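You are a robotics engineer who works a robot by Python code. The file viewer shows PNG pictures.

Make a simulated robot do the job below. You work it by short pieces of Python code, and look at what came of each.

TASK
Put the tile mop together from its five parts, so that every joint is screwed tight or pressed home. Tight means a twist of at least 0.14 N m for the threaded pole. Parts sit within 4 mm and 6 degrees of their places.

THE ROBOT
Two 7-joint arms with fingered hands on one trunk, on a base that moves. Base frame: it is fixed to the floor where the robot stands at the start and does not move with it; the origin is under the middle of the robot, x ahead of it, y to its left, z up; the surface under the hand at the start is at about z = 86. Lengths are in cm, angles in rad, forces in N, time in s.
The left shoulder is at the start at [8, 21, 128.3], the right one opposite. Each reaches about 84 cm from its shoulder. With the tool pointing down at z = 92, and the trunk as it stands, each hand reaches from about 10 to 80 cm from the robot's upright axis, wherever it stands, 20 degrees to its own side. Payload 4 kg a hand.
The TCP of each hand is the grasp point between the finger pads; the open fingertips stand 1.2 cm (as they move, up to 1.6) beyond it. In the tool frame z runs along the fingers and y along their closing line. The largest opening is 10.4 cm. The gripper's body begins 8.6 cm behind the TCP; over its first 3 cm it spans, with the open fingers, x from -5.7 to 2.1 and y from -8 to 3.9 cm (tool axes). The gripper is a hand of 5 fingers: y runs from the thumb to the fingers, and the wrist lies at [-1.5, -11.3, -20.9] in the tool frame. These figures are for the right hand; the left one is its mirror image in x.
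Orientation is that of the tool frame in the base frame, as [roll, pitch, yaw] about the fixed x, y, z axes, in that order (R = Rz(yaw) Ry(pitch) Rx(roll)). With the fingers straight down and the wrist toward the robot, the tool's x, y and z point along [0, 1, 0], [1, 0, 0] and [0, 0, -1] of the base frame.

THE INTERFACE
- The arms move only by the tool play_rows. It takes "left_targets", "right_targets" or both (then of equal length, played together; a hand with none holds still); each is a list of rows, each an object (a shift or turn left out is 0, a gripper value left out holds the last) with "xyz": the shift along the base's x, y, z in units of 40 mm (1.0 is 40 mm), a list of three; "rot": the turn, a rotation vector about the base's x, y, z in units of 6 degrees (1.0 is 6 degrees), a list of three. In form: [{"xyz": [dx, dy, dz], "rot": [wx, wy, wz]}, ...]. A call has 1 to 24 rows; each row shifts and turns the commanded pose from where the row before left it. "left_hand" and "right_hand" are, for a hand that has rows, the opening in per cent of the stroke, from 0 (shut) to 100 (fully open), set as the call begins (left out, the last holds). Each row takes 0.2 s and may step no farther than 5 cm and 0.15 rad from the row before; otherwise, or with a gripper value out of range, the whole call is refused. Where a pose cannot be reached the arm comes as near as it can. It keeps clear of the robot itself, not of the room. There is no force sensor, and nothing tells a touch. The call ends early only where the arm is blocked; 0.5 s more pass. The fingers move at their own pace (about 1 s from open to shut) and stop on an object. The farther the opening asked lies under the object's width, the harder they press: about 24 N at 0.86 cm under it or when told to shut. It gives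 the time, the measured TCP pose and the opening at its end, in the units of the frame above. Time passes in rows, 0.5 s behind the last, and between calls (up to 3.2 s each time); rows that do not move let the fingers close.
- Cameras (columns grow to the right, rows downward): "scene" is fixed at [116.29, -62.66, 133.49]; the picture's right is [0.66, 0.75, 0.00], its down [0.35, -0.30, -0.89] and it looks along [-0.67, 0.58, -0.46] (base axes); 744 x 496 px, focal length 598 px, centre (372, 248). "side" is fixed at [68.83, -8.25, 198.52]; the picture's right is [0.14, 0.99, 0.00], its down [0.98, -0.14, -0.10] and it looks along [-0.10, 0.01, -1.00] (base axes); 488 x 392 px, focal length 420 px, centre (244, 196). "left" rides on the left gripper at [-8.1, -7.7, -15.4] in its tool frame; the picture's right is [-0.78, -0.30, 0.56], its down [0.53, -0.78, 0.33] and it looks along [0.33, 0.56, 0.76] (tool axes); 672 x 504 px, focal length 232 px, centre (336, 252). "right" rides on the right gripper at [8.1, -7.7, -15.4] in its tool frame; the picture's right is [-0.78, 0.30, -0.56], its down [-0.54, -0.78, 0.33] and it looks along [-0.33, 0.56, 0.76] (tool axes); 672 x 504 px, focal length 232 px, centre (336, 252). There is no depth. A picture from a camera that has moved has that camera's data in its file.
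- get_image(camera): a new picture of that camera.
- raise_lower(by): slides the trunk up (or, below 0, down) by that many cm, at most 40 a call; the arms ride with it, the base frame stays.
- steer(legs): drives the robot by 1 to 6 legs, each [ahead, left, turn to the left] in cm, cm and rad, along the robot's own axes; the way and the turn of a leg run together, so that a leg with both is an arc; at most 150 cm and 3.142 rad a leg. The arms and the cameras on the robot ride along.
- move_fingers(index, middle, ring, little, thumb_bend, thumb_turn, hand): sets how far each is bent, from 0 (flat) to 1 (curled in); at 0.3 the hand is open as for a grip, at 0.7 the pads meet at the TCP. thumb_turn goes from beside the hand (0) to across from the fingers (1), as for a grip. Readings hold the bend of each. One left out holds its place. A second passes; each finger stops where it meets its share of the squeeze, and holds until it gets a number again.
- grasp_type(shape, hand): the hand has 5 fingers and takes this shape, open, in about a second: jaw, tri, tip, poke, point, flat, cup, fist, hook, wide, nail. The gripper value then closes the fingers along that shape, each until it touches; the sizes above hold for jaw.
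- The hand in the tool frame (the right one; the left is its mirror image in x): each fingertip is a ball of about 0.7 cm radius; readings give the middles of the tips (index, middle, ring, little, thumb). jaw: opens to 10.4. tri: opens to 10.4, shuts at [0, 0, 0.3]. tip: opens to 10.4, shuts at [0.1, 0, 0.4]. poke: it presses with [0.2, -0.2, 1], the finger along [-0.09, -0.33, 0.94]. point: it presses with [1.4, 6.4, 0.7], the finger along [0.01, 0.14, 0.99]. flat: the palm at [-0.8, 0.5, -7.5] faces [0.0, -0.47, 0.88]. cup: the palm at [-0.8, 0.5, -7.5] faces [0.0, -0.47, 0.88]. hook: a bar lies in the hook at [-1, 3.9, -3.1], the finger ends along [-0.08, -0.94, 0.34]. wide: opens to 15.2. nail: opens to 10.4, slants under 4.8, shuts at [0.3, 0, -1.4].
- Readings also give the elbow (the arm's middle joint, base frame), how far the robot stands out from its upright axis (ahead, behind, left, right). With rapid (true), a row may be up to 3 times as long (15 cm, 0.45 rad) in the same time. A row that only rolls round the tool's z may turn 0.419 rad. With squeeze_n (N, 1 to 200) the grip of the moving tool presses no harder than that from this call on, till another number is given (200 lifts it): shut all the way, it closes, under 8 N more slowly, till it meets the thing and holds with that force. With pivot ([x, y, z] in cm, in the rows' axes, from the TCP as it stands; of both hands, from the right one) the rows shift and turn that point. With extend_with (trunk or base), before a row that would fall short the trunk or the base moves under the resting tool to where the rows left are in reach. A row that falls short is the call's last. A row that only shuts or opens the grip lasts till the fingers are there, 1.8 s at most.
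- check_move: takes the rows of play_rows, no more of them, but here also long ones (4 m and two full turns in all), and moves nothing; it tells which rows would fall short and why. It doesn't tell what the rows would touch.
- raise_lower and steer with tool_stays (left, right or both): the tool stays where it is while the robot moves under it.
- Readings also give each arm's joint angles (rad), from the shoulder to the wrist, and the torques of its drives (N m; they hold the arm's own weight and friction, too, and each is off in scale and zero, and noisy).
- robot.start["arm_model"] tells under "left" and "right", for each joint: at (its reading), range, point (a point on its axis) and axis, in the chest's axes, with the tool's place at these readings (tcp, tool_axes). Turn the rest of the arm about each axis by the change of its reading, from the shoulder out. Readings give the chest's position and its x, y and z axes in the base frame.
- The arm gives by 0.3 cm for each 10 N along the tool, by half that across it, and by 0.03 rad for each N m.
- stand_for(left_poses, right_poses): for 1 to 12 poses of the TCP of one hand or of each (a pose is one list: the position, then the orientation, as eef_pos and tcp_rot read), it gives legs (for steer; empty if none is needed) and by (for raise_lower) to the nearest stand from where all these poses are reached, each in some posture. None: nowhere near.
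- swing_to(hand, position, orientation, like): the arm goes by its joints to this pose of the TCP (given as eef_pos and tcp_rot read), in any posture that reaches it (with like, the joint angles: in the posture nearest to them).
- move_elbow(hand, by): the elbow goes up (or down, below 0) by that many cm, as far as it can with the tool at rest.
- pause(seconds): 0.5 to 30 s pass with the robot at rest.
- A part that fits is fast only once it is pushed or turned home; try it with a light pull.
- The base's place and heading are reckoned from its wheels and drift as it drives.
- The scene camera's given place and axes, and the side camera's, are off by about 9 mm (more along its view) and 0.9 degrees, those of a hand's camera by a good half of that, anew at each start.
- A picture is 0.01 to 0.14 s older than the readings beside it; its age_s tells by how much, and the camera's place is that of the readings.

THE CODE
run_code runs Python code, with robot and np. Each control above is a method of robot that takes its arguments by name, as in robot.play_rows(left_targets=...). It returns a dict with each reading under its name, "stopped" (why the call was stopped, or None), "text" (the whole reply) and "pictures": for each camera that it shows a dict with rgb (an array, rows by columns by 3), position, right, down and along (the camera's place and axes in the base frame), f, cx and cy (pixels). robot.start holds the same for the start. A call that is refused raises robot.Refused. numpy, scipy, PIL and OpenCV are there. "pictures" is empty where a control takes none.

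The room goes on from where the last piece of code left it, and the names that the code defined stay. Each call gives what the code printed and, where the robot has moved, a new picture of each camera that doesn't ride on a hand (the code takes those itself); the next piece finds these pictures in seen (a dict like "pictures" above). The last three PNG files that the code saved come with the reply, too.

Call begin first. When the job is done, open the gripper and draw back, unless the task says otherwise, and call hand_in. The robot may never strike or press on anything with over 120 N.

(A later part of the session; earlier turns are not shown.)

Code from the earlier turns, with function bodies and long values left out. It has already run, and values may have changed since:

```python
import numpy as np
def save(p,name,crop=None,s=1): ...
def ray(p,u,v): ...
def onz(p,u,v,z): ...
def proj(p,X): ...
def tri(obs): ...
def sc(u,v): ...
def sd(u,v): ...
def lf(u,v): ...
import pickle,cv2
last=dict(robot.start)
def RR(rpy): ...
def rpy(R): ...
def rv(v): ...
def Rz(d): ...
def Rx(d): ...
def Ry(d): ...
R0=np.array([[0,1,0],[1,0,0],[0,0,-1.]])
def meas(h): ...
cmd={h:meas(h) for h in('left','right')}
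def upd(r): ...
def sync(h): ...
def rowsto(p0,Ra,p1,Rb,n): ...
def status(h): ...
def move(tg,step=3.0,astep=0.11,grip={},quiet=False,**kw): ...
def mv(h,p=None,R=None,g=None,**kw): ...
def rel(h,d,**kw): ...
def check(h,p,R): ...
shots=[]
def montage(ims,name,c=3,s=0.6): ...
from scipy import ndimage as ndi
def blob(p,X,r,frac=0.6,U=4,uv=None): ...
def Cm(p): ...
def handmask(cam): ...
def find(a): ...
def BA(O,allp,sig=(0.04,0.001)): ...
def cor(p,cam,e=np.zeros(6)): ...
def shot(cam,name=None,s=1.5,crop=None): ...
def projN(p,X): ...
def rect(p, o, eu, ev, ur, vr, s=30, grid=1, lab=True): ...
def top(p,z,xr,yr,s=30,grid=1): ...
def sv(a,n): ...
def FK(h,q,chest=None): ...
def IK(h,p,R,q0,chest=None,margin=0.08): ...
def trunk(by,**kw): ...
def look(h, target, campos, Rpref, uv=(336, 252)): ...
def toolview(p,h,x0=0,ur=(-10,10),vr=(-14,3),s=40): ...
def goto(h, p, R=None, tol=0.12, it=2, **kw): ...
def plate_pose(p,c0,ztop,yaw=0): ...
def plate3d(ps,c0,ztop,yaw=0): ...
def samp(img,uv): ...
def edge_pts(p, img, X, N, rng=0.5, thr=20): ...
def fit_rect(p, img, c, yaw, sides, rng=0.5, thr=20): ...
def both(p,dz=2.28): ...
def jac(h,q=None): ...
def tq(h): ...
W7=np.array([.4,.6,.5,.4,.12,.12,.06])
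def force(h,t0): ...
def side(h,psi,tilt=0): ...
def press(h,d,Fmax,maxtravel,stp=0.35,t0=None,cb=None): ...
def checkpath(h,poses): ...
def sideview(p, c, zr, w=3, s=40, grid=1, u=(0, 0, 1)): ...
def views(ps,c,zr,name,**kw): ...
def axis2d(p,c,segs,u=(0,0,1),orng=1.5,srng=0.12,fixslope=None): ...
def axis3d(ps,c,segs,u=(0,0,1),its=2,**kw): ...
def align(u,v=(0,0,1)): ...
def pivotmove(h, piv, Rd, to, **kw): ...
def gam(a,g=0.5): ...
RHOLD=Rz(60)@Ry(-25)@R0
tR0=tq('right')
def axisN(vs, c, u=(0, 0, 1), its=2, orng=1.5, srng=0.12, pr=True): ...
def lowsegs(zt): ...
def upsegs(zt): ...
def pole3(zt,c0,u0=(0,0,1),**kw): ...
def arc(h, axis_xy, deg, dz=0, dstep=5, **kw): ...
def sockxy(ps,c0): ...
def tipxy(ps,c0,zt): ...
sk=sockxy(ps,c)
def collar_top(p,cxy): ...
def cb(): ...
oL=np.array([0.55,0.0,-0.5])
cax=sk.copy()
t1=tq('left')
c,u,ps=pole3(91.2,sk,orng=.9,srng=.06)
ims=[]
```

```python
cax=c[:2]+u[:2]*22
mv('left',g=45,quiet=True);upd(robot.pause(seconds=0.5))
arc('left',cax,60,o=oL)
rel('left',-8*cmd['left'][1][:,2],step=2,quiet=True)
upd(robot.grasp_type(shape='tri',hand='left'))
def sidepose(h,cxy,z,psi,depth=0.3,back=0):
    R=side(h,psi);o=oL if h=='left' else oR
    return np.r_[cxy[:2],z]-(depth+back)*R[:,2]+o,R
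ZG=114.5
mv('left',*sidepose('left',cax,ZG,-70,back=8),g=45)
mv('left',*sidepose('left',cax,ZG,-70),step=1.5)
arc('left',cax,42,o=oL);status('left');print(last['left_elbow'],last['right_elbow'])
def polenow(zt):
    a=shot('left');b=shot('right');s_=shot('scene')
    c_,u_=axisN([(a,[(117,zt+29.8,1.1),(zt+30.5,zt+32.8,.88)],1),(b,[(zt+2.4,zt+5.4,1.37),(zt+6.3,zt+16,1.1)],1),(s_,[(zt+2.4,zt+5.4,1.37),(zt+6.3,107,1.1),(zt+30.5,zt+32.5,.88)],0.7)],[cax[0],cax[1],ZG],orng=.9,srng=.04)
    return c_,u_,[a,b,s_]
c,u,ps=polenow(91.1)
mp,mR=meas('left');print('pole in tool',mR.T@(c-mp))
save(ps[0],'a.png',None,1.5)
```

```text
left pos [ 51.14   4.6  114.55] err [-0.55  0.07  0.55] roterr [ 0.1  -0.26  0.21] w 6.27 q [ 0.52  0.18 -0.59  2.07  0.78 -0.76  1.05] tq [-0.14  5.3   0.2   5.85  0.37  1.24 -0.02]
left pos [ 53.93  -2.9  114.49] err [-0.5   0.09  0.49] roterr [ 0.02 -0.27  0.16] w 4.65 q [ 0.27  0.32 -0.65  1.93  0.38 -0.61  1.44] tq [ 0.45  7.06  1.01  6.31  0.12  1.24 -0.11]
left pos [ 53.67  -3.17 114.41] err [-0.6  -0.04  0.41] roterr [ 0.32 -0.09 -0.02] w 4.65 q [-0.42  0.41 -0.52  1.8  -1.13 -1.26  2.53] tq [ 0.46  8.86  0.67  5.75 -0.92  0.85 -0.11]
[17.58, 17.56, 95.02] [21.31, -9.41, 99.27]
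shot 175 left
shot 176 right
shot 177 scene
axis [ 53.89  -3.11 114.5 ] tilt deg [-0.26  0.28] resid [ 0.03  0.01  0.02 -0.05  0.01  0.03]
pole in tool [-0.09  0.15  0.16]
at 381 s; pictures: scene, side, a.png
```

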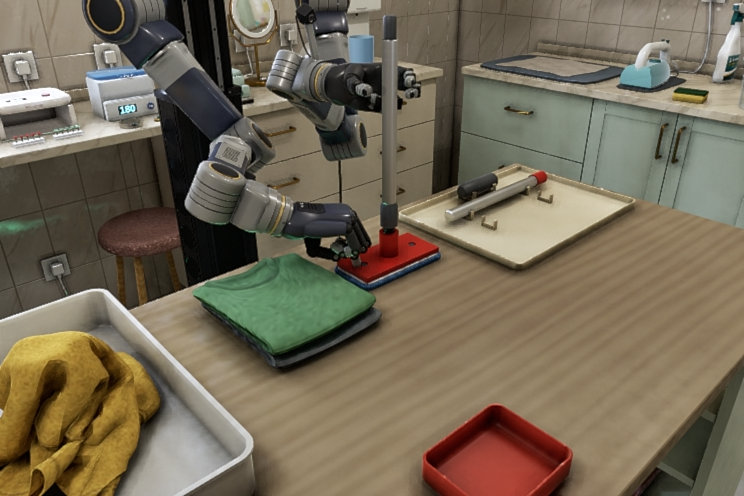

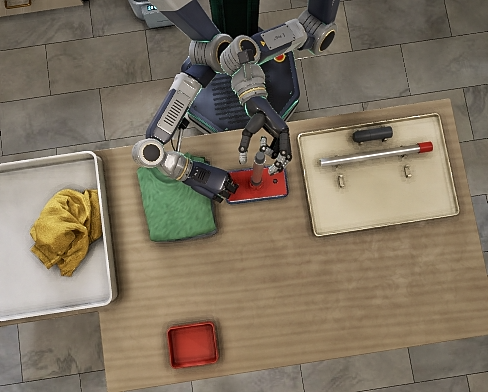

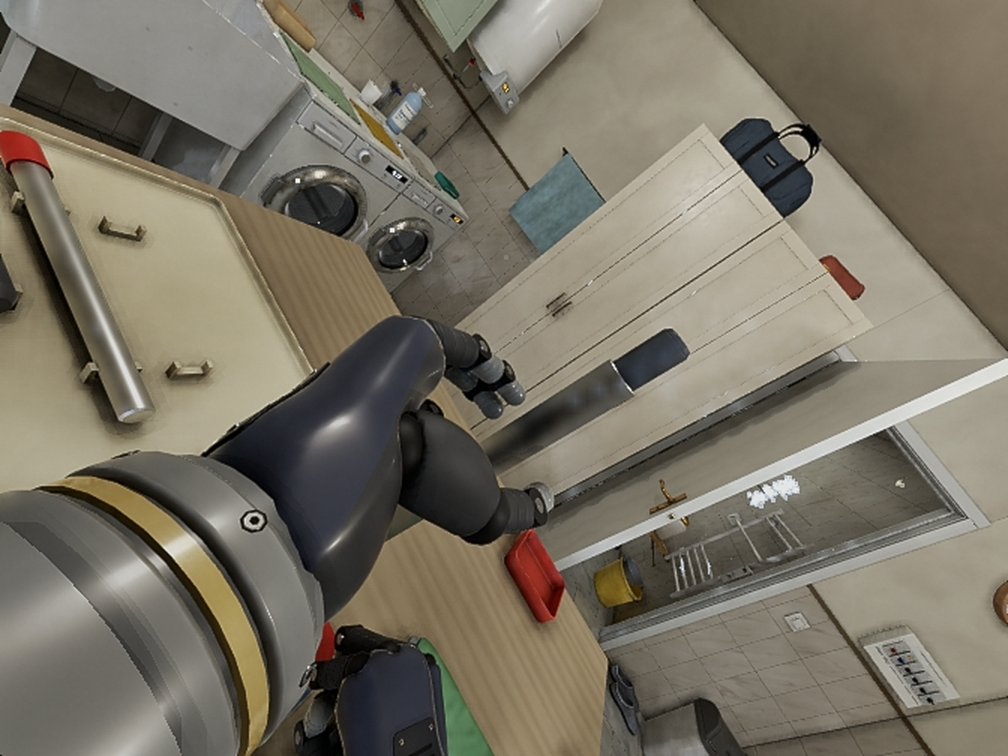

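```python
PSI0=-28;SW=104
def gap(p,cxy):
    # collar top minus plate-level reference (socket front rim)
    ct=collar_top(p,cxy)
    a,e=sideview(p,np.r_[cxy[:2],92],(90.5,93),w=0.6,s=50,grid=0);a=a.astype(float);v=ndi.gaussian_filter1d((a[...,0]-a[...,1]).mean(1),1.5);g=np.gradient(v);k=np.argmax(g[5:-5])+5
    w=np.clip(g[k-4:k+5],0,None);rim=93-((np.arange(k-4,k+5)+.5)*w).sum()/w.sum()/50
    return ct,rim,ct-rim
def stroke(sq=12,dz=-0.15,sw=SW):
    global cax
    mv('left',*sidepose('left',cax,ZG,PSI0,depth=0.25),quiet=True)
    mv('left',g=0,squeeze_n=5,quiet=True);mv('left',g=0,squeeze_n=sq,quiet=True)
    f0=np.array(last['left_fingertips'])[[0,1,4]];w0=last['left_grip_width']
    if w0<1.2: print('grip lost',w0);return False
    if not arc('left',cax,-sw,dz=dz,o=oL): return False
    status('left');print('  tips',f0.ravel(),'->',np.array(last['left_fingertips'])[[0,1,4]].ravel())
    p=shot('right');ims.append(sideview(p,np.r_[cax,90],(89,99),w=2.5,s=45,grid=1)[0])
    mv('left',g=42,quiet=True);upd(robot.pause(seconds=0.5))
    if not arc('left',cax,sw,dz=-dz,o=oL): return False
    c,u,ps=polenow(zt_[0]);g_=gap(ps[1],c);zt_[0]=g_[0]-6.0;print('  collar %.3f rim %.3f diff %.3f'%g_,'right F',force('right',tR0))
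    if np.linalg.norm(c[:2]-cax)>0.8: return False
    cax=0.3*cax+0.7*c[:2];return True
zt_=[91.1];cax=c[:2].copy();print(gap(ps[1],c));ims=[]
for i in range(2):
    if not stroke(): break
montage(ims,'a.png',5,1)
```

```text
(np.float64(97.06263876575308), np.float64(91.78929625636987), np.float64(5.2733425093832125))
left pos [ 54.17  -2.91 114.31] err [-0.43  0.01  0.46] roterr [-0.4  -0.21  0.05] w 1.62 q [ 0.24  0.99 -0.61  0.89  2.06 -1.43  0.18] tq [ 0.62 13.01  1.92  5.15  0.67 -0.48 -0.17]
  tips [-0.88  1.38  0.37  0.72  1.43  0.35  0.06 -1.76  0.31] -> [-0.88  1.38  0.37  0.72  1.43  0.35 -0.11 -1.73  0.36]
shot 178 right
shot 179 left
shot 180 right
shot 181 scene
axis [ 53.84  -3.25 114.5 ] tilt deg [-0.36  0.36] resid [ 0.04  0.01  0.03 -0.07  0.01  0.05]
  collar 97.006 rim 91.830 diff 5.176 right F [  2.75   2.03 -10.39]
left pos [ 54.04  -2.8  114.27] err [-0.53  0.22  0.42] roterr [-0.47 -0.3  -0.01] w 1.38 q [ 0.24  0.99 -0.61  0.88  2.06 -1.43  0.17] tq [ 1.14 14.21  2.65  4.51  0.81 -0.21 -0.18]
  tips [-0.86  1.41  0.48  0.94  1.44  0.39 -0.06 -1.84  0.27] -> [-0.94  1.4   0.58  0.94  1.44  0.39 -0.15 -1.65  0.31]
shot 182 right
shot 183 left
shot 184 right
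shot 185 scene
axis [ 53.77  -3.1  114.5 ] tilt deg [-0.64  0.32] resid [ 0.05  0.02  0.04 -0.09  0.01  0.07]
  collar 96.821 rim 91.809 diff 5.012 right F [  1.11   1.18 -10.8 ]
at 411 s; pictures: scene, side, a.png
```

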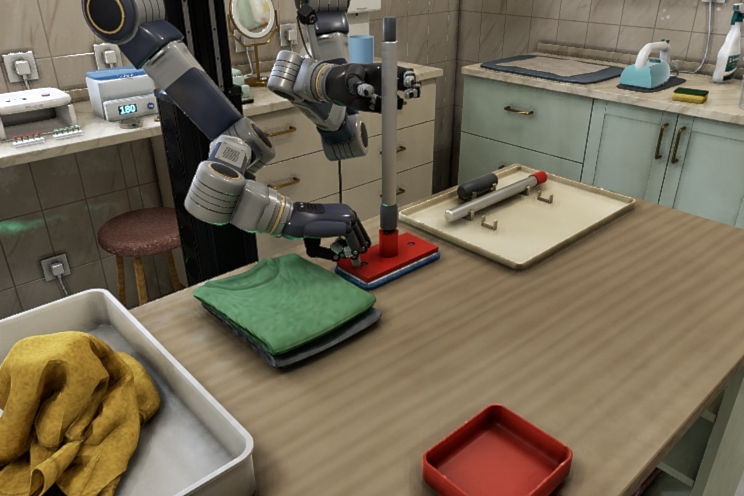

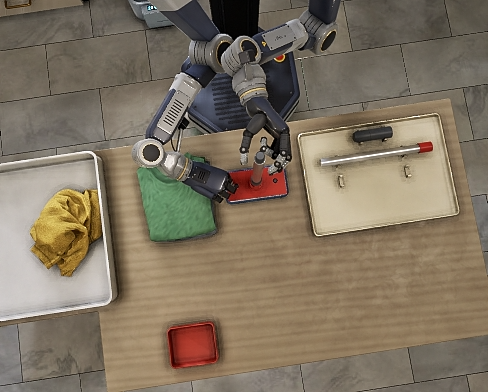

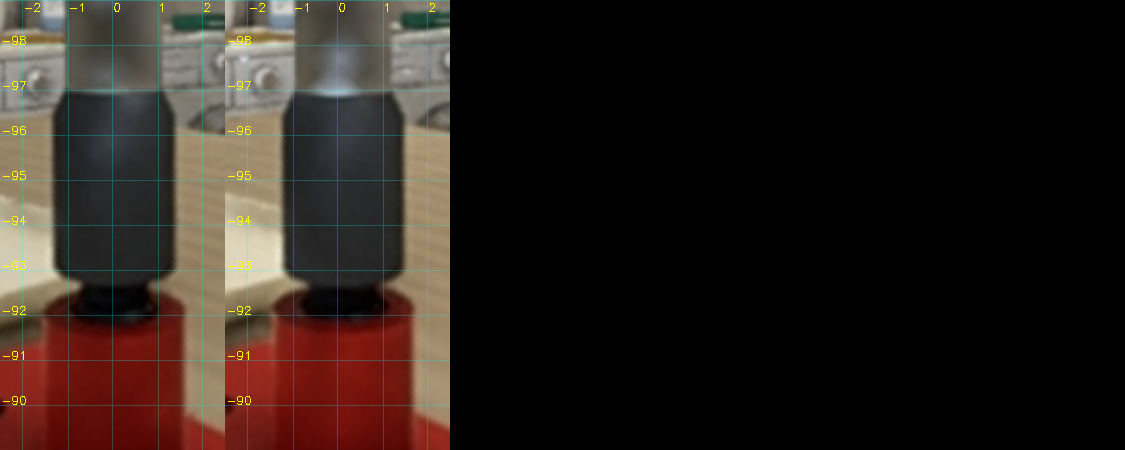

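```python
ims=[]
for i in range(5):
    if not stroke(): break
montage(ims,'a.png',5,1)
```

```text
left pos [ 54.03  -2.93 114.24] err [-0.48  0.02  0.39] roterr [-0.11 -0.43  0.05] w 1.53 q [ 0.25  1.   -0.64  0.89  2.08 -1.42  0.17] tq [ 0.27 13.92  2.43  4.38  0.87 -0.06 -0.21]
  tips [-0.96  1.41  0.55  0.89  1.47  0.42 -0.01 -1.7   0.29] -> [-0.89  1.38  0.36  0.89  1.47  0.42  0.03 -1.78  0.41]
shot 186 right
shot 187 left
shot 188 right
shot 189 scene
axis [ 53.76  -3.13 114.5 ] tilt deg [-0.32  0.24] resid [ 0.04  0.01  0.03 -0.06  0.01  0.04]
  collar 96.691 rim 91.827 diff 4.864 right F [ 0.79  0.14 -9.84]
left pos [ 53.82  -2.91 114.43] err [-0.67  0.04  0.58] roterr [-0.41 -0.67  0.05] w 1.59 q [ 0.26  1.   -0.67  0.9   2.1  -1.41  0.17] tq [ 0.87 13.4   2.35  4.83  0.62 -0.04 -0.17]
  tips [-0.91  1.52  0.33  0.86  1.5   0.37  0.03 -1.71  0.26] -> [-0.91  1.52  0.33  0.86  1.5   0.37 -0.13 -1.71  0.28]
shot 190 right
shot 191 left
shot 192 right
shot 193 scene
axis [ 53.75  -3.11 114.5 ] tilt deg [-0.29  0.3 ] resid [ 0.05  0.    0.03 -0.06  0.01  0.04]
  collar 96.569 rim 91.790 diff 4.779 right F [  1.     0.47 -10.24]
left pos [ 54.08  -2.96 114.41] err [-0.39 -0.03  0.56] roterr [-0.35 -0.44  0.28] w 1.48 q [ 0.26  1.   -0.67  0.9   2.1  -1.4   0.17] tq [ 0.64 13.33  2.55  4.62  0.72 -0.16 -0.25]
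  tips [-0.91  1.45  0.43  0.8   1.41  0.4   0.01 -1.69  0.31] -> [-0.91  1.45  0.43  0.8   1.41  0.4   0.01 -1.69  0.31]
shot 194 right
shot 195 left
shot 196 right
shot 197 scene
axis [ 53.72  -3.07 114.5 ] tilt deg [-0.34  0.44] resid [ 0.06  0.01  0.04 -0.08  0.01  0.06]
  collar 96.454 rim 91.790 diff 4.664 right F [  1.3    0.54 -10.36]
left pos [ 54.16  -2.95 114.3 ] err [-0.29 -0.05  0.45] roterr [-0.26 -0.5  -0.01] w 1.58 q [ 0.27  1.   -0.68  0.89  2.12 -1.41  0.17] tq [ 0.11 13.74  2.61  5.24  0.85 -0.06 -0.08]
  tips [-0.88  1.5   0.31  0.9   1.48  0.47 -0.07 -1.7   0.28] -> [-0.88  1.5   0.31  0.9   1.48  0.47 -0.13 -1.68  0.28]
shot 198 right
shot 199 left
shot 200 right
shot 201 scene
axis [ 53.72  -3.1  114.5 ] tilt deg [-0.31  0.35] resid [ 0.05  0.    0.03 -0.07  0.01  0.05]
  collar 96.333 rim 91.787 diff 4.546 right F [ 1.03  0.66 -9.91]
left pos [ 53.95  -2.91 114.21] err [-0.49  0.    0.36] roterr [-0.22 -0.45  0.16] w 1.4 q [ 0.29  1.02 -0.74  0.9   2.16 -1.38  0.16] tq [ 1.24 14.16  3.19  4.45  1.25  0.1  -0.16]
  tips [-0.9   1.26  0.47  0.84  1.41  0.35 -0.12 -1.8   0.31] -> [-0.91  1.41  0.41  0.8   1.37  0.44 -0.12 -1.8   0.31]
shot 202 right
shot 203 left
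shot 204 right
shot 205 scene
axis [ 53.64  -3.11 114.5 ] tilt deg [-0.36  0.25] resid [ 0.04  0.01  0.03 -0.07  0.01  0.05]
  collar 96.210 rim 91.610 diff 4.600 right F [  1.17   0.45 -10.21]
at 482 s; pictures: scene, side, a.png
```

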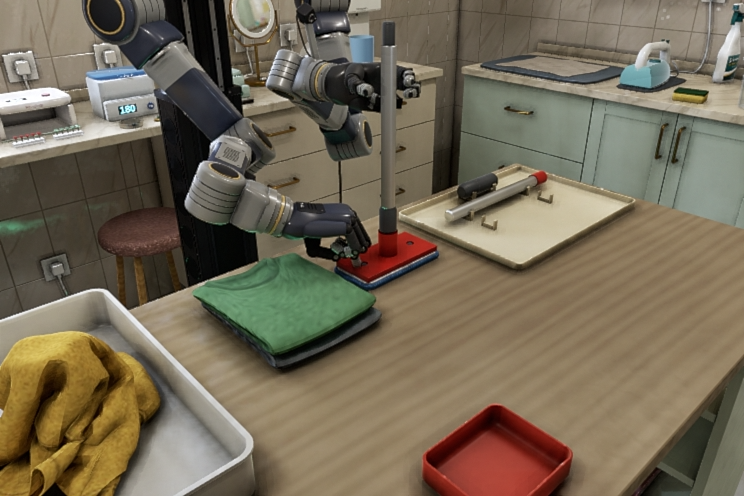

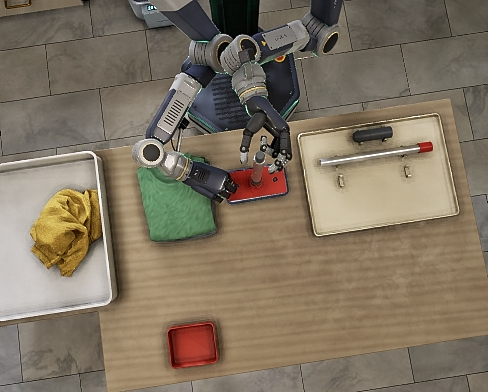

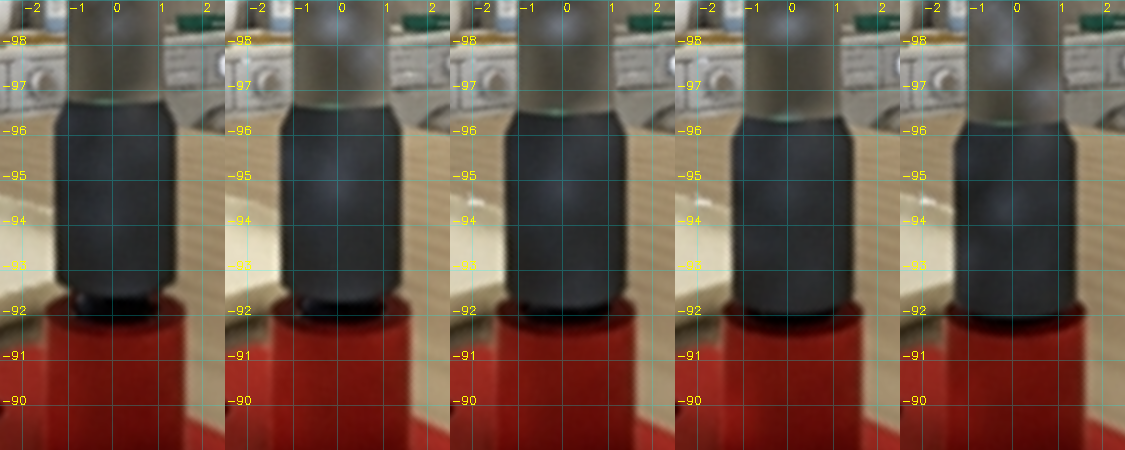

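```python
rel('right',[0,0,-0.5],step=0.2);print(force('right',tR0),last['right_fingertips'][0])
ims=[]
for i in range(3):
    if not stroke(): break
montage(ims,'a.png',5,1)
save(shots[-2],'b.png',(200,130,440,360),4)
```

```text
right pos [53.6  -9.95 88.79] err [-0.55 -0.2   1.31] roterr [ 0.44 -0.38  0.25] w 0.01 q [-0.61  0.66  1.26  1.42  0.47 -1.68 -1.57] tq [ 0.52  3.29 -0.82  0.79 -1.67  0.4  -0.38]
[  2.93   1.52 -18.78] [0.14, 0.45, 0.34]
left pos [ 53.87  -2.86 114.24] err [-0.51  0.06  0.39] roterr [-0.15 -0.36  0.11] w 1.41 q [ 0.29  1.02 -0.76  0.89  2.18 -1.38  0.15] tq [ 0.04 14.17  3.6   4.39  1.15 -0.12 -0.13]
  tips [-0.88  1.4   0.56  0.93  1.5   0.27  0.02 -1.73  0.33] -> [-1.02  1.46  0.55  0.94  1.5   0.45  0.02 -1.73  0.33]
shot 206 right
shot 207 left
shot 208 right
shot 209 scene
axis [ 53.56  -3.02 114.5 ] tilt deg [-0.38  0.28] resid [ 0.04  0.01  0.03 -0.07  0.01  0.05]
  collar 95.924 rim 91.448 diff 4.476 right F [  0.93   0.52 -18.82]
left pos [ 53.93  -2.83 114.27] err [-0.38  0.03  0.42] roterr [-0.42 -0.16  0.22] w 1.46 q [ 0.3   1.02 -0.77  0.9   2.19 -1.37  0.15] tq [ 0.6  13.76  2.98  4.09  0.73 -0.02 -0.2 ]
  tips [-0.92  1.54  0.55  0.9   1.54  0.39 -0.07 -1.74  0.3 ] -> [-0.86  1.45  0.42  0.84  1.42  0.46 -0.1  -1.67  0.34]
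shot 210 right
shot 211 left
shot 212 right
shot 213 scene
axis [ 53.51  -3.05 114.5 ] tilt deg [-0.36  0.11] resid [ 0.04  0.01  0.03 -0.07  0.01  0.05]
  collar 95.811 rim 91.450 diff 4.360 right F [  1.39   0.44 -18.89]
left pos [ 53.67  -3.16 114.19] err [-0.59 -0.3   0.34] roterr [-0.52 -0.51  0.28] w 1.43 q [ 0.3   1.02 -0.78  0.91  2.2  -1.36  0.15] tq [ 2.69 14.87  4.46  3.57  1.32  0.12 -0.12]
  tips [-0.94  1.39  0.49  0.79  1.33  0.41 -0.03 -1.69  0.31] -> [-0.95  1.17  0.47  0.92  1.25  0.3  -0.03 -1.86  0.25]
shot 214 right
shot 215 left
shot 216 right
shot 217 scene
axis [ 53.43  -2.99 114.5 ] tilt deg [-0.4   0.32] resid [ 0.04  0.01  0.03 -0.07  0.01  0.05]
  collar 95.822 rim 91.510 diff 4.312 right F [  1.41   0.15 -18.49]
at 528 s; pictures: scene, side, a.png, b.png
```

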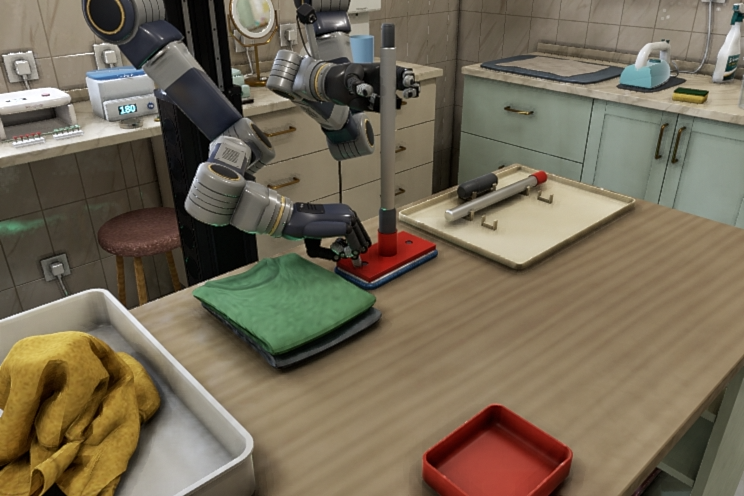

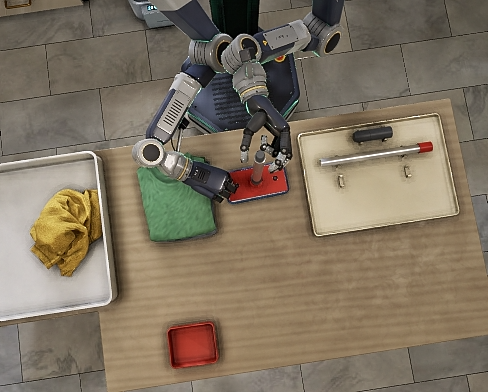

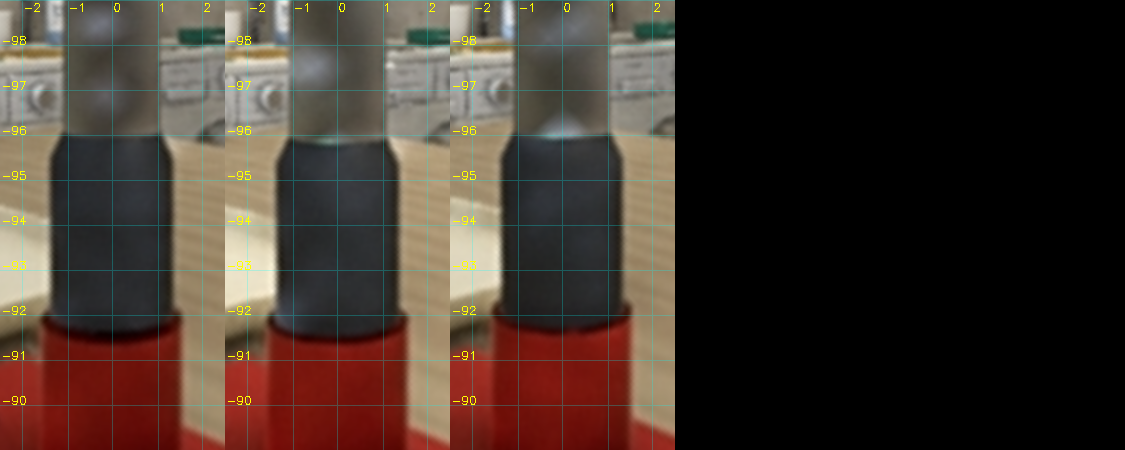

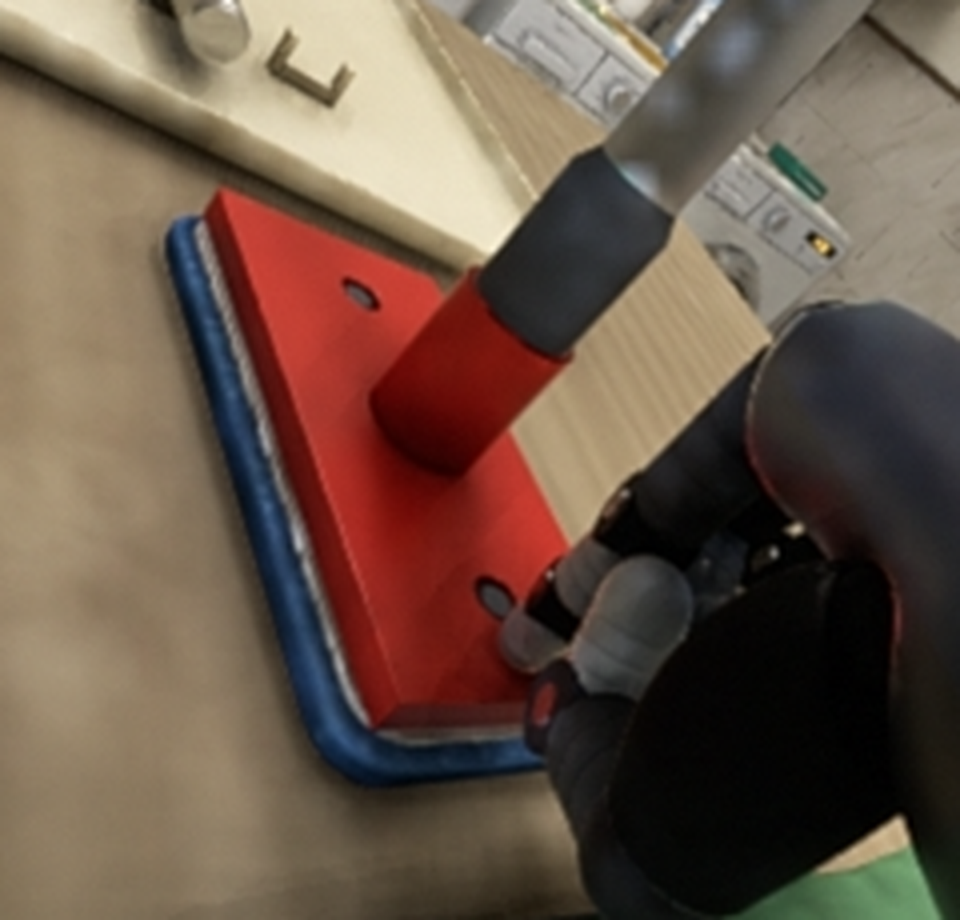

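```python
def tqavg(h,n=8):
    v=[]
    for i in range(n):
        upd(robot.pause(seconds=0.5));v.append(tq(h))
    return np.mean(v,0),np.std(v,0)
def wrench(h,dt):
    J=jac(h);A=J.T/W7[:,None];x=np.linalg.lstsq(A,dt/W7,rcond=None)[0];return x,np.sqrt(np.diag(np.linalg.inv(A.T@A)))
def headyaw(p):
    o=plate_pose(p,cax,88.1,3);return o
def tighten(sq,psi0=-55,sw=45):
    mv('left',*sidepose('left',cax,ZG,psi0,depth=0.25),quiet=True) if abs(psi_now()-psi0)<3 else (arc('left',cax,psi0-psi_now(),o=oL),mv('left',*sidepose('left',cax,ZG,psi0,depth=0.25),quiet=True))
    mv('left',g=0,squeeze_n=5,quiet=True);mv('left',g=0,squeeze_n=sq,quiet=True)
    print('tips',np.array(last['left_fingertips'])[[0,1,4]].ravel())
    arc('left',cax,-sw,dz=-0.05,dstep=3,o=oL);status('left');print('tips',np.array(last['left_fingertips'])[[0,1,4]].ravel())
    a,sa=tqavg('left');p=shot('right');pl=shot('left')
    mv('left',g=42,quiet=True);upd(robot.pause(seconds=0.5))
    b,sb=tqavg('left');print(a,sa,b,sb);print('wrench',wrench('left',a-b))
    return p,pl
def psi_now():
    z=cmd['left'][1][:,2];return np.degrees(np.arctan2(z[1],z[0]))
p,pl=tighten(20)
c,u,ps=polenow(89.9);print(gap(ps[1],c))
save(ps[1],'b.png',(200,130,440,360),4);save(pl,'a.png',(240,180,480,400),4)
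```

```text
tips [-0.8   1.44  0.44  0.92  1.47  0.34 -0.04 -1.5   0.38]
left pos [ 53.65  -2.48 114.41] err [-0.4   0.28  0.46] roterr [ 0.07 -0.26  0.36] w 1.42 q [ 0.64  0.72 -0.99  1.58  1.72 -0.7   0.61] tq [-2.09  9.42  1.96  6.14  0.86 -0.19 -0.2 ]
tips [-0.88  1.48  0.4   0.75  1.47  0.32 -0.04 -1.5   0.38]
shot 218 right
shot 219 left
[-1.86  9.36  1.71  5.75  0.7  -0.09 -0.19] [0.07 0.26 0.24 0.16 0.07 0.07 0.03] [-0.02  9.91  3.44  5.16  0.68  0.77 -0.08] [0.13 0.07 0.06 0.1  0.02 0.01 0.02]
wrench (array([-1.51, -2.72, -1.43,  0.  , -0.03, -0.25]), array([2.53, 1.1 , 1.43, 0.37, 0.17, 0.59]))
shot 220 left
shot 221 right
shot 222 scene
axis [ 53.56  -3.18 114.5 ] tilt deg [ 0.26 -0.39] resid [ 0.03  0.03 -0.03  0.07  0.01  0.07]
(np.float64(95.88370883633684), np.float64(91.6108221096566), np.float64(4.272886726680241))
at 546 s; pictures: scene, side, b.png, a.png
```

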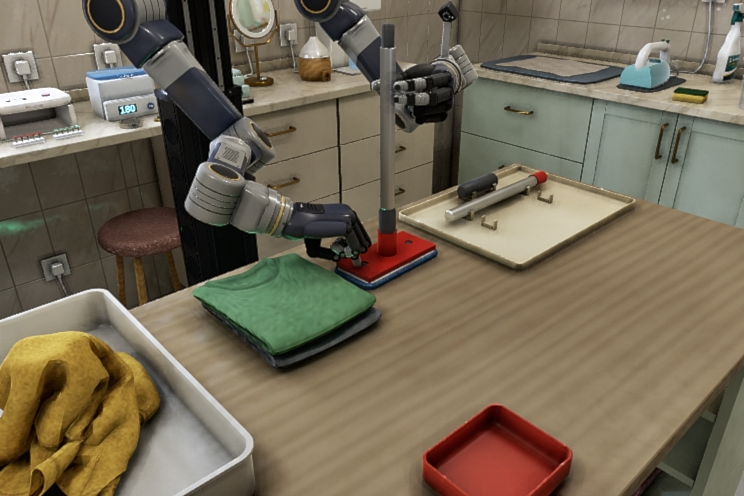

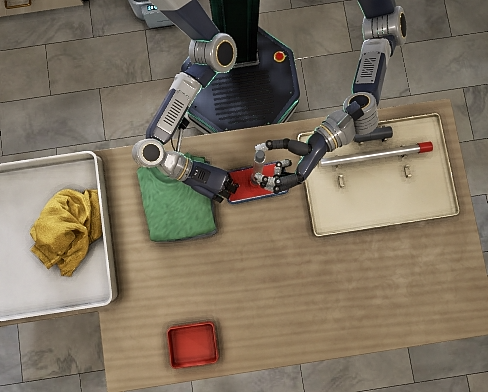

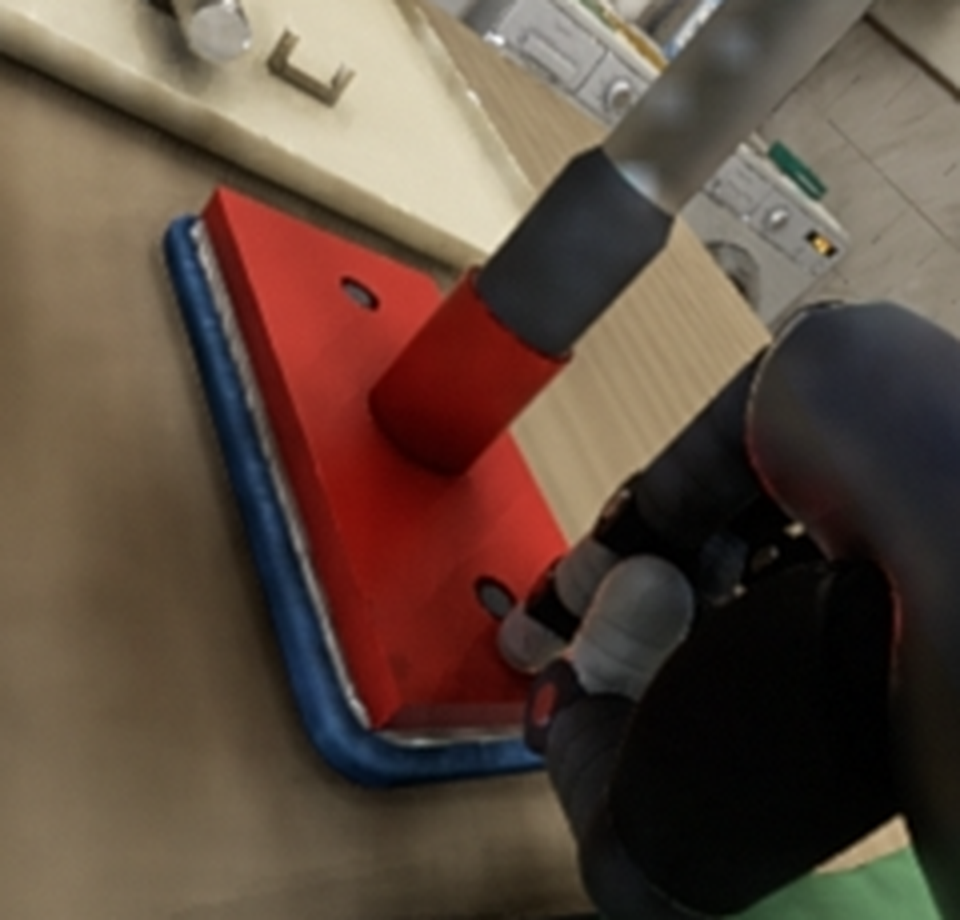

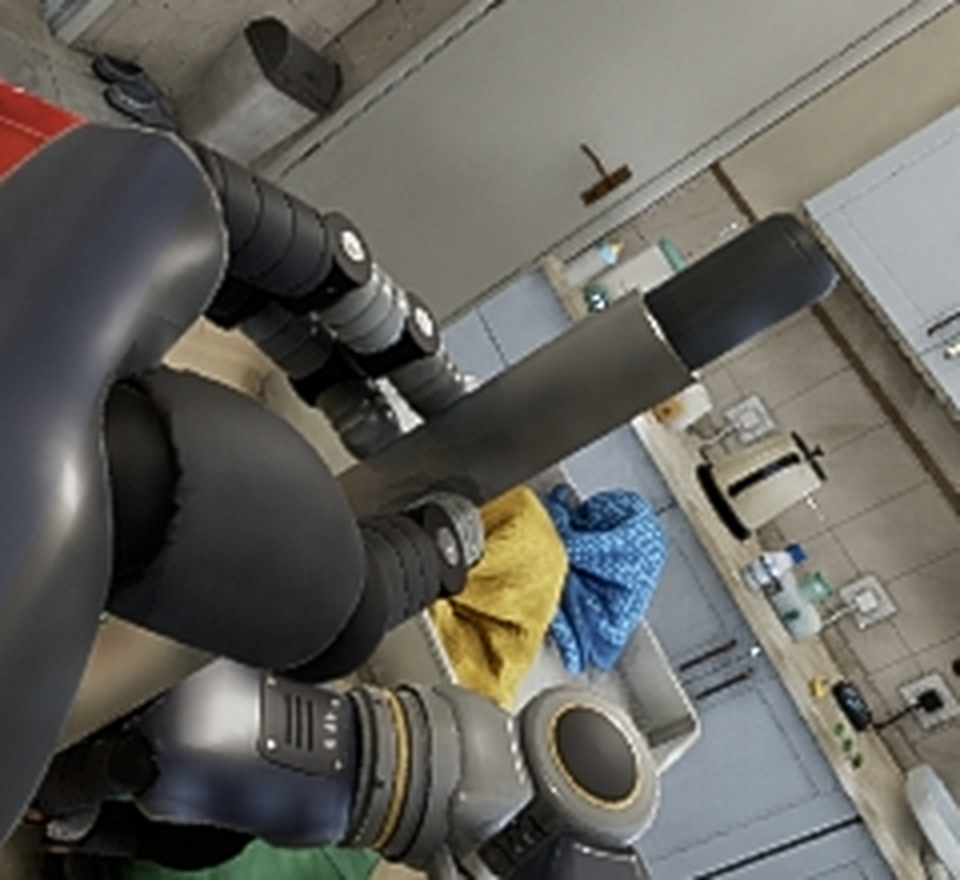

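```python
def relshift(p,q,cxy):
    # upward shift of collar relative to the socket, from picture q to picture p
    out=[]
    for zr,w in(((94.8,96.6),1.3),((87.0,88.6),1.5),((91.0,92.4),1.7)):
        a=sideview(dict(q,rgb=p['rgb']),np.r_[cxy,92],(zr[0]-.6,zr[1]+.6),w=w+.6,s=50,grid=0)[0].astype(np.float32)
        b=sideview(q,np.r_[cxy,92],zr,w=w,s=50,grid=0)[0].astype(np.float32)
        f=lambda x:ndi.gaussian_filter(np.log(x+10),(2,2,0))
        m=cv2.matchTemplate(f(a),f(b),cv2.TM_CCOEFF_NORMED);j,i=np.unravel_index(m.argmax(),m.shape)
        dj=0.5*(m[j-1,i]-m[j+1,i])/(m[j-1,i]-2*m[j,i]+m[j+1,i]) if 0<j<m.shape[0]-1 else 0
        out.append(-(j+dj-30)/50)
    return np.round([out[0]-out[1],out[2]-out[1],out[1]],3)
ref=shots[221]
for i in(204,208,212,216,218): print(i,relshift(shots[i],ref,cax))
cax=np.array([53.5,-3.08])
p,pl=tighten(24,psi0=-40,sw=80)
b=shot('right');print(relshift(p,ref,cax),relshift(b,ref,cax))
save(b,'b.png',(200,130,440,360),4)
```

```text
204 [0.23 0.08 0.1 ]
208 [0.14 0.04 0.05]
212 [ 0.02 -0.01  0.04]
216 [ 0.   -0.01  0.02]
218 [0.02 0.01 0.  ]
tips [-0.99  1.44  0.43  0.8   1.52  0.43 -0.01 -1.56  0.23]
left pos [ 53.67  -2.47 114.5 ] err [-0.5   0.39  0.55] roterr [-0.43 -0.36  0.31] w 0.01 q [ 0.46  0.91 -0.86  1.2   2.11 -1.1   0.28] tq [-2.07 12.42  3.    6.94  1.49 -0.15 -0.03]
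tips [-1.08  0.58  0.38  0.91 -0.65 -0.18 -0.2   0.46 -0.03]
shot 223 right
shot 224 left
[-2.07 12.5   2.63  6.34  1.23 -0.37 -0.14] [0.12 0.13 0.13 0.11 0.08 0.04 0.02] [-0.03 12.73  3.8   4.95  1.11  0.38 -0.06] [0.12 0.09 0.09 0.07 0.01 0.01 0.01]
wrench (array([-3.04, -2.77,  0.19,  0.05, -0.04, -0.07]), array([2.78, 0.88, 1.09, 0.3 , 0.08, 0.68]))
shot 225 right
[ 0.13  0.09 -0.08] [ 0.36  0.23 -0.49]
at 569 s; pictures: scene, side, b.png
```

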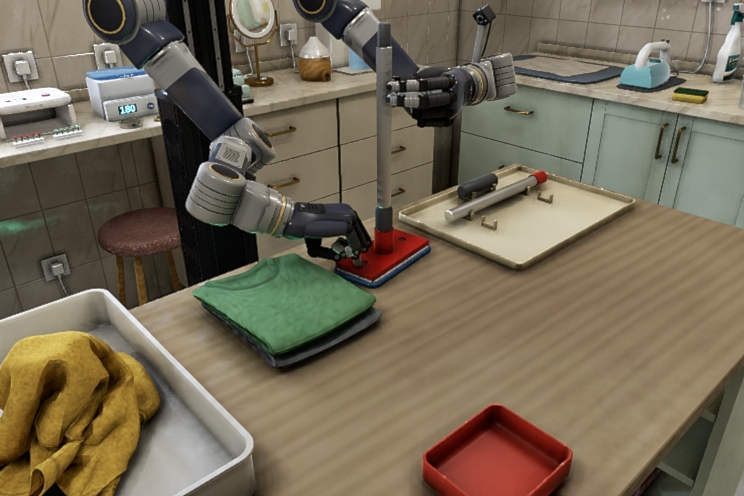

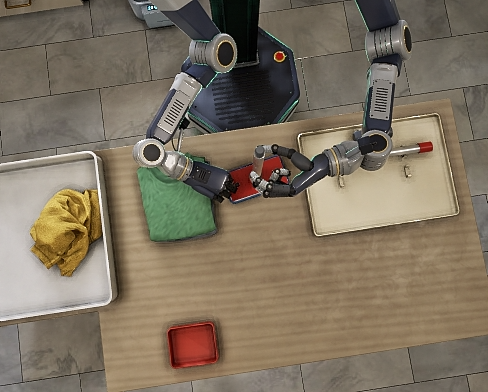

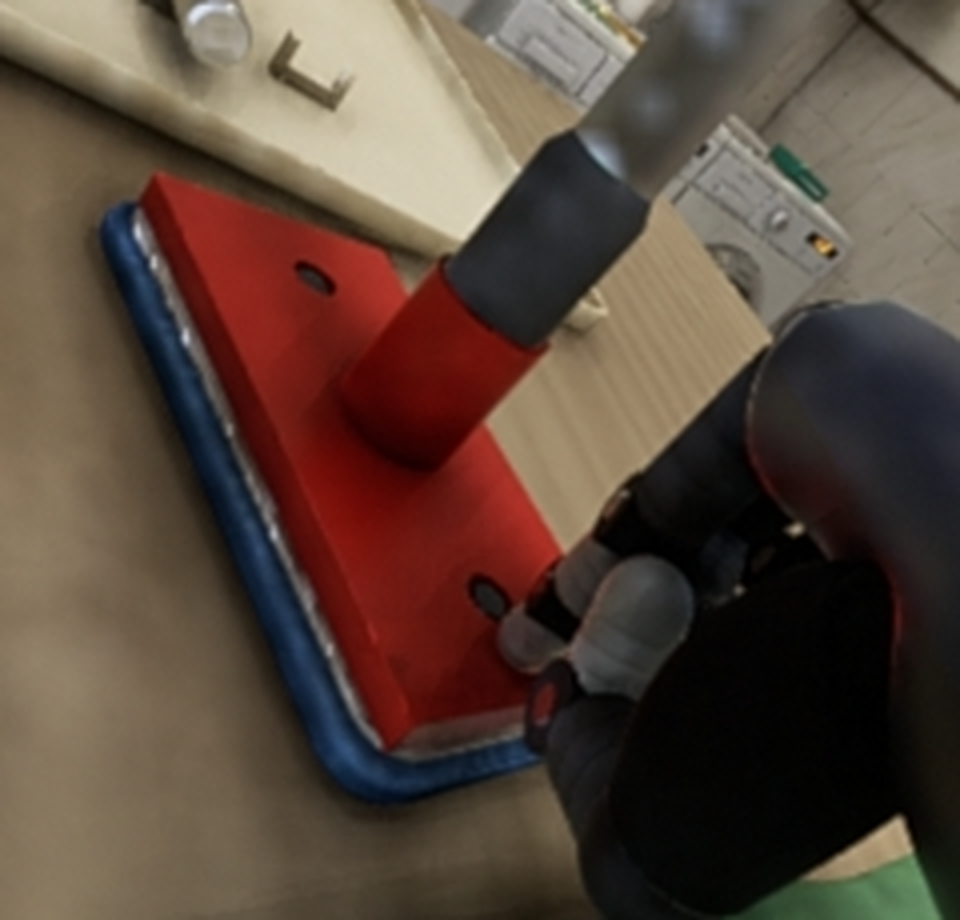

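```python
rel('left',-4*cmd['left'][1][:,2],step=1.5)
cax=np.array([52.7,-3.1]);c,u,ps=polenow(89.9);cax=c[:2].copy()
print(plate_pose(ps[1],cax,88.1,12),meas('right')[0])
sv(top(ps[1],88.1,(46,60),(-14,7),40),'a.png')
arc('left',cax,35,o=oL)
mv('left',cmd['left'][0]+[0,6,8],None)
for cz in(138,143,146):
    q=np.array([0.3,1.2,-0.6,1.3,0.5,-1.8,0.4])
    for yaw in(20,0,-30,-60,-90):
        q,e=IK('left',np.r_[cax,118.5],Rz(yaw)@R0,q,[0.3,0.1,cz]);print(cz,yaw,q,round(e,2))
    print('right',IK('right',meas('right')[0],RHOLD,np.array(last['right_joint angles']),[0.3,0.1,cz]))
```

```text
left pos [ 55.62   0.69 114.37] err [-0.55  0.09  0.42] roterr [-0.39 -0.32  0.08] w 4.51 q [ 0.46  0.95 -0.81  1.08  2.14 -1.2   0.23] tq [-0.27 13.06  3.82  5.1   1.18  0.34 -0.08]
shot 226 left
shot 227 right
shot 228 scene
axis [ 52.52  -3.09 114.5 ] tilt deg [-0.22 -0.31] resid [-0.01  0.01 -0.01  0.01 -0.    0.  ]
{'h1': array([53.52, -8.08, 88.1 ]), 'h2': array([51.74,  2.2 , 88.1 ])} [53.57 -9.83 88.74]
left pos [ 52.79   7.78 122.63] err [-0.71  0.07  0.68] roterr [-0.09 -0.14 -0.08] w 4.51 q [ 0.94  0.83 -0.98  1.87  1.46 -0.73  1.1 ] tq [-0.26  8.78  3.72  3.42  0.48  1.23 -0.14]
138 20 [-0.04  1.24 -1.11  1.43  0.46 -1.93  1.41] 0.0
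138 0 [ 0.09  1.22 -1.13  1.55  0.55 -1.74  1.11] 0.0
138 -30 [ 0.23  1.18 -1.09  1.58  0.78 -1.47  0.56] 0.0
138 -60 [ 0.26  1.16 -1.    1.44  1.11 -1.39 -0.11] 0.0
138 -90 [ 0.18  1.21 -0.9   1.17  1.4  -1.52 -0.75] 0.0
right (array([-0.48,  0.57,  1.29,  0.94,  0.52, -1.39, -1.91]), np.float64(0.00016103108258361576))
143 20 [-0.17  0.95 -0.83  1.43  0.06 -1.89  1.21] 0.0
143 0 [-0.04  0.9  -0.87  1.54  0.18 -1.72  0.9 ] 0.0
143 -30 [ 0.12  0.88 -0.85  1.57  0.49 -1.51  0.37] 0.0
143 -60 [ 0.16  0.92 -0.79  1.44  0.87 -1.45 -0.25] 0.0
143 -90 [ 0.1   1.03 -0.72  1.17  1.17 -1.56 -0.85] 0.0
right (array([-0.32,  0.59,  1.27,  0.69,  0.49, -1.28, -2.07]), np.float64(0.0003522741217330652))
146 20 [-0.15  0.89 -0.86  1.41  0.03 -1.83  1.23] 0.0
146 0 [-0.02  0.84 -0.9   1.52  0.15 -1.65  0.92] 0.0
146 -30 [ 0.14  0.82 -0.91  1.56  0.46 -1.43  0.36] 0.0
146 -60 [ 0.19  0.87 -0.84  1.42  0.86 -1.37 -0.27] 0.0
146 -90 [ 0.12  0.99 -0.77  1.15  1.18 -1.5  -0.89] 0.0
right (array([-0.18,  0.61,  1.23,  0.48,  0.46, -1.19, -2.18]), np.float64(0.0006092253129136992))
at 574 s; pictures: scene, side, a.png
```

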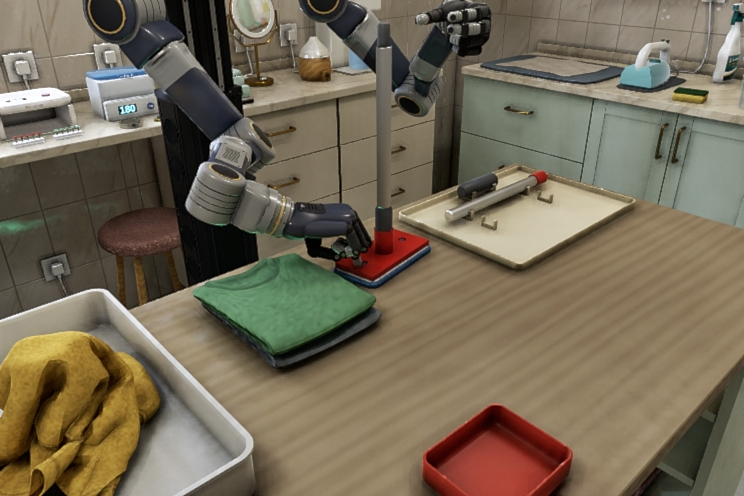

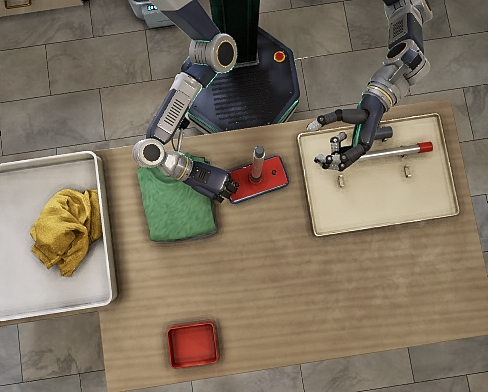

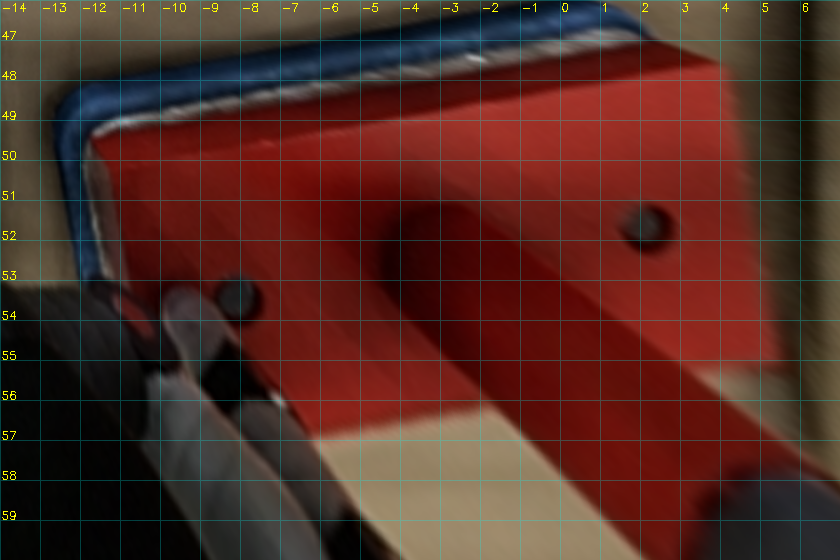

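```python
rel('right',[0,0,3.5],step=0.4)
trunk(17,tool_stays='right')
Rt=Rz(-15)@R0
print(checkpath('left',[([54,6,134],Rt),(np.r_[cax,128],Rt)])[:200])
mv('left',[54,8,134],Rt)
goto('right',[53.75,-9.75,90.0],RHOLD,it=1,step=0.8);tR0=tqavg('right',2)[0]
trR=press('right',[0,0,-1],19,2.8,0.4,t0=tR0);print(last['right_fingertips'][0])
goto('left',np.r_[cax,127.5],Rt,it=1,step=2)
a=shot('left','a.png');b=shot('right');s_=shot('scene')
def lowaxis(ps,zt=89.9,c0=None):
    return axisN([(ps[0],[(zt+2.4,zt+5.4,1.37),(zt+6.3,zt+16,1.1)],1),(ps[1],[(zt+2.4,zt+5.4,1.37),(zt+6.3,zt+29.5,1.1),(zt+30.5,zt+32.5,.88)],0.7)],[cax[0],cax[1],105],orng=.9,srng=.03)
c,u=lowaxis([b,s_])
views([a,b,s_],c,(105,126),'b.png',w=4,s=40)
```

```text
right pos [ 53.56 -10.09  91.26] err [-0.59 -0.34  0.28] roterr [-0.15  0.09  0.19] w 0.01 q [-0.62  0.7   1.25  1.49  0.43 -1.74 -1.51] tq [ 0.47 14.75 -3.19  5.38  0.89 -0.01  0.11]
left pos [ 52.91   7.69 139.49] err [-0.59 -0.02  0.54] roterr [-0.09 -0.14 -0.08] w 4.51 q [ 0.95  0.83 -0.99  1.88  1.46 -0.71  1.1 ] tq [-0.04  9.56  4.    3.89  0.31  1.1  -0.05]
right pos [ 53.55 -10.1   91.25] err [-0.6  -0.35  0.27] roterr [-0.15  0.09  0.19] w 0.01 q [-0.49  0.57  1.31  0.98  0.52 -1.41 -1.91] tq [-0.11 14.4  -2.08  5.84  0.92 -0.38  0.15]
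[0.28, 0.07, 140.31] [19.25, 39.31, 119.44] [21.08, -11.85, 114.46]
every row is in reach
left fingertips at the last pose, as now bent (base frame): [[54.4, -4.7, 128.2], [54.9, -3.0, 128.2], [51.8, -0.5, 134.1], [52.1, 0.7, 134.8], [49.0, -2.3, 128.3]]
left pos [ 53.52   7.83 134.59] err [-0.48 -0.17  0.59] roterr [-0.11 -0.18 -0.46] w 4.51 q [ 0.58  1.79 -1.22  1.62  1.35 -1.45  0.79] tq [-0.22 12.2   5.37 -0.89 -0.62  0.68 -0.05]
right at [53.87 -9.82 90.12] miss [ 0.12 -0.07  0.12] [-0.2  -0.15  0.  ] w 0.01 q [-0.46  0.57  1.3   0.91  0.52 -1.37 -1.94]
  0.40 [53.88 -9.78 89.69] F [ 0.34  0.31 -0.2 ] 0.01
  0.80 [53.83 -9.66 89.19] F [-0.28  0.48  0.12] 0.01
  1.20 [53.89 -9.57 88.97] F [ 0.2   0.23 -0.74] 0.01
  1.60 [53.71 -9.53 88.87] F [ 1.57  0.46 -6.47] 0.01
  2.00 [53.76 -9.86 88.88] F [  3.09   1.42 -13.49] 0.01
  2.40 [53.79 -9.86 88.85] F [  4.26   3.52 -21.82] 0.01
[0.19, 0.05, 0.31]
left at [ 52.51  -3.07 127.47] miss [-0.01  0.02 -0.03] [-0.3  -0.25 -0.11] w 4.51 q [ 0.27  1.72 -1.43  1.56  1.16 -1.38  1.06]
shot 229 left
shot 230 right
shot 231 scene
axis [ 52.76  -3.1  105.  ] tilt deg [-0.07 -0.17] resid [-0. -0. -0. -0.]
right axes [array([ 0.49, -0.87,  0.  ]), array([ 0.76, -0.65,  0.  ]), array([ 0.69,  0.73, -0.  ])]
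at 596 s; pictures: scene, side, a.png, b.png
```

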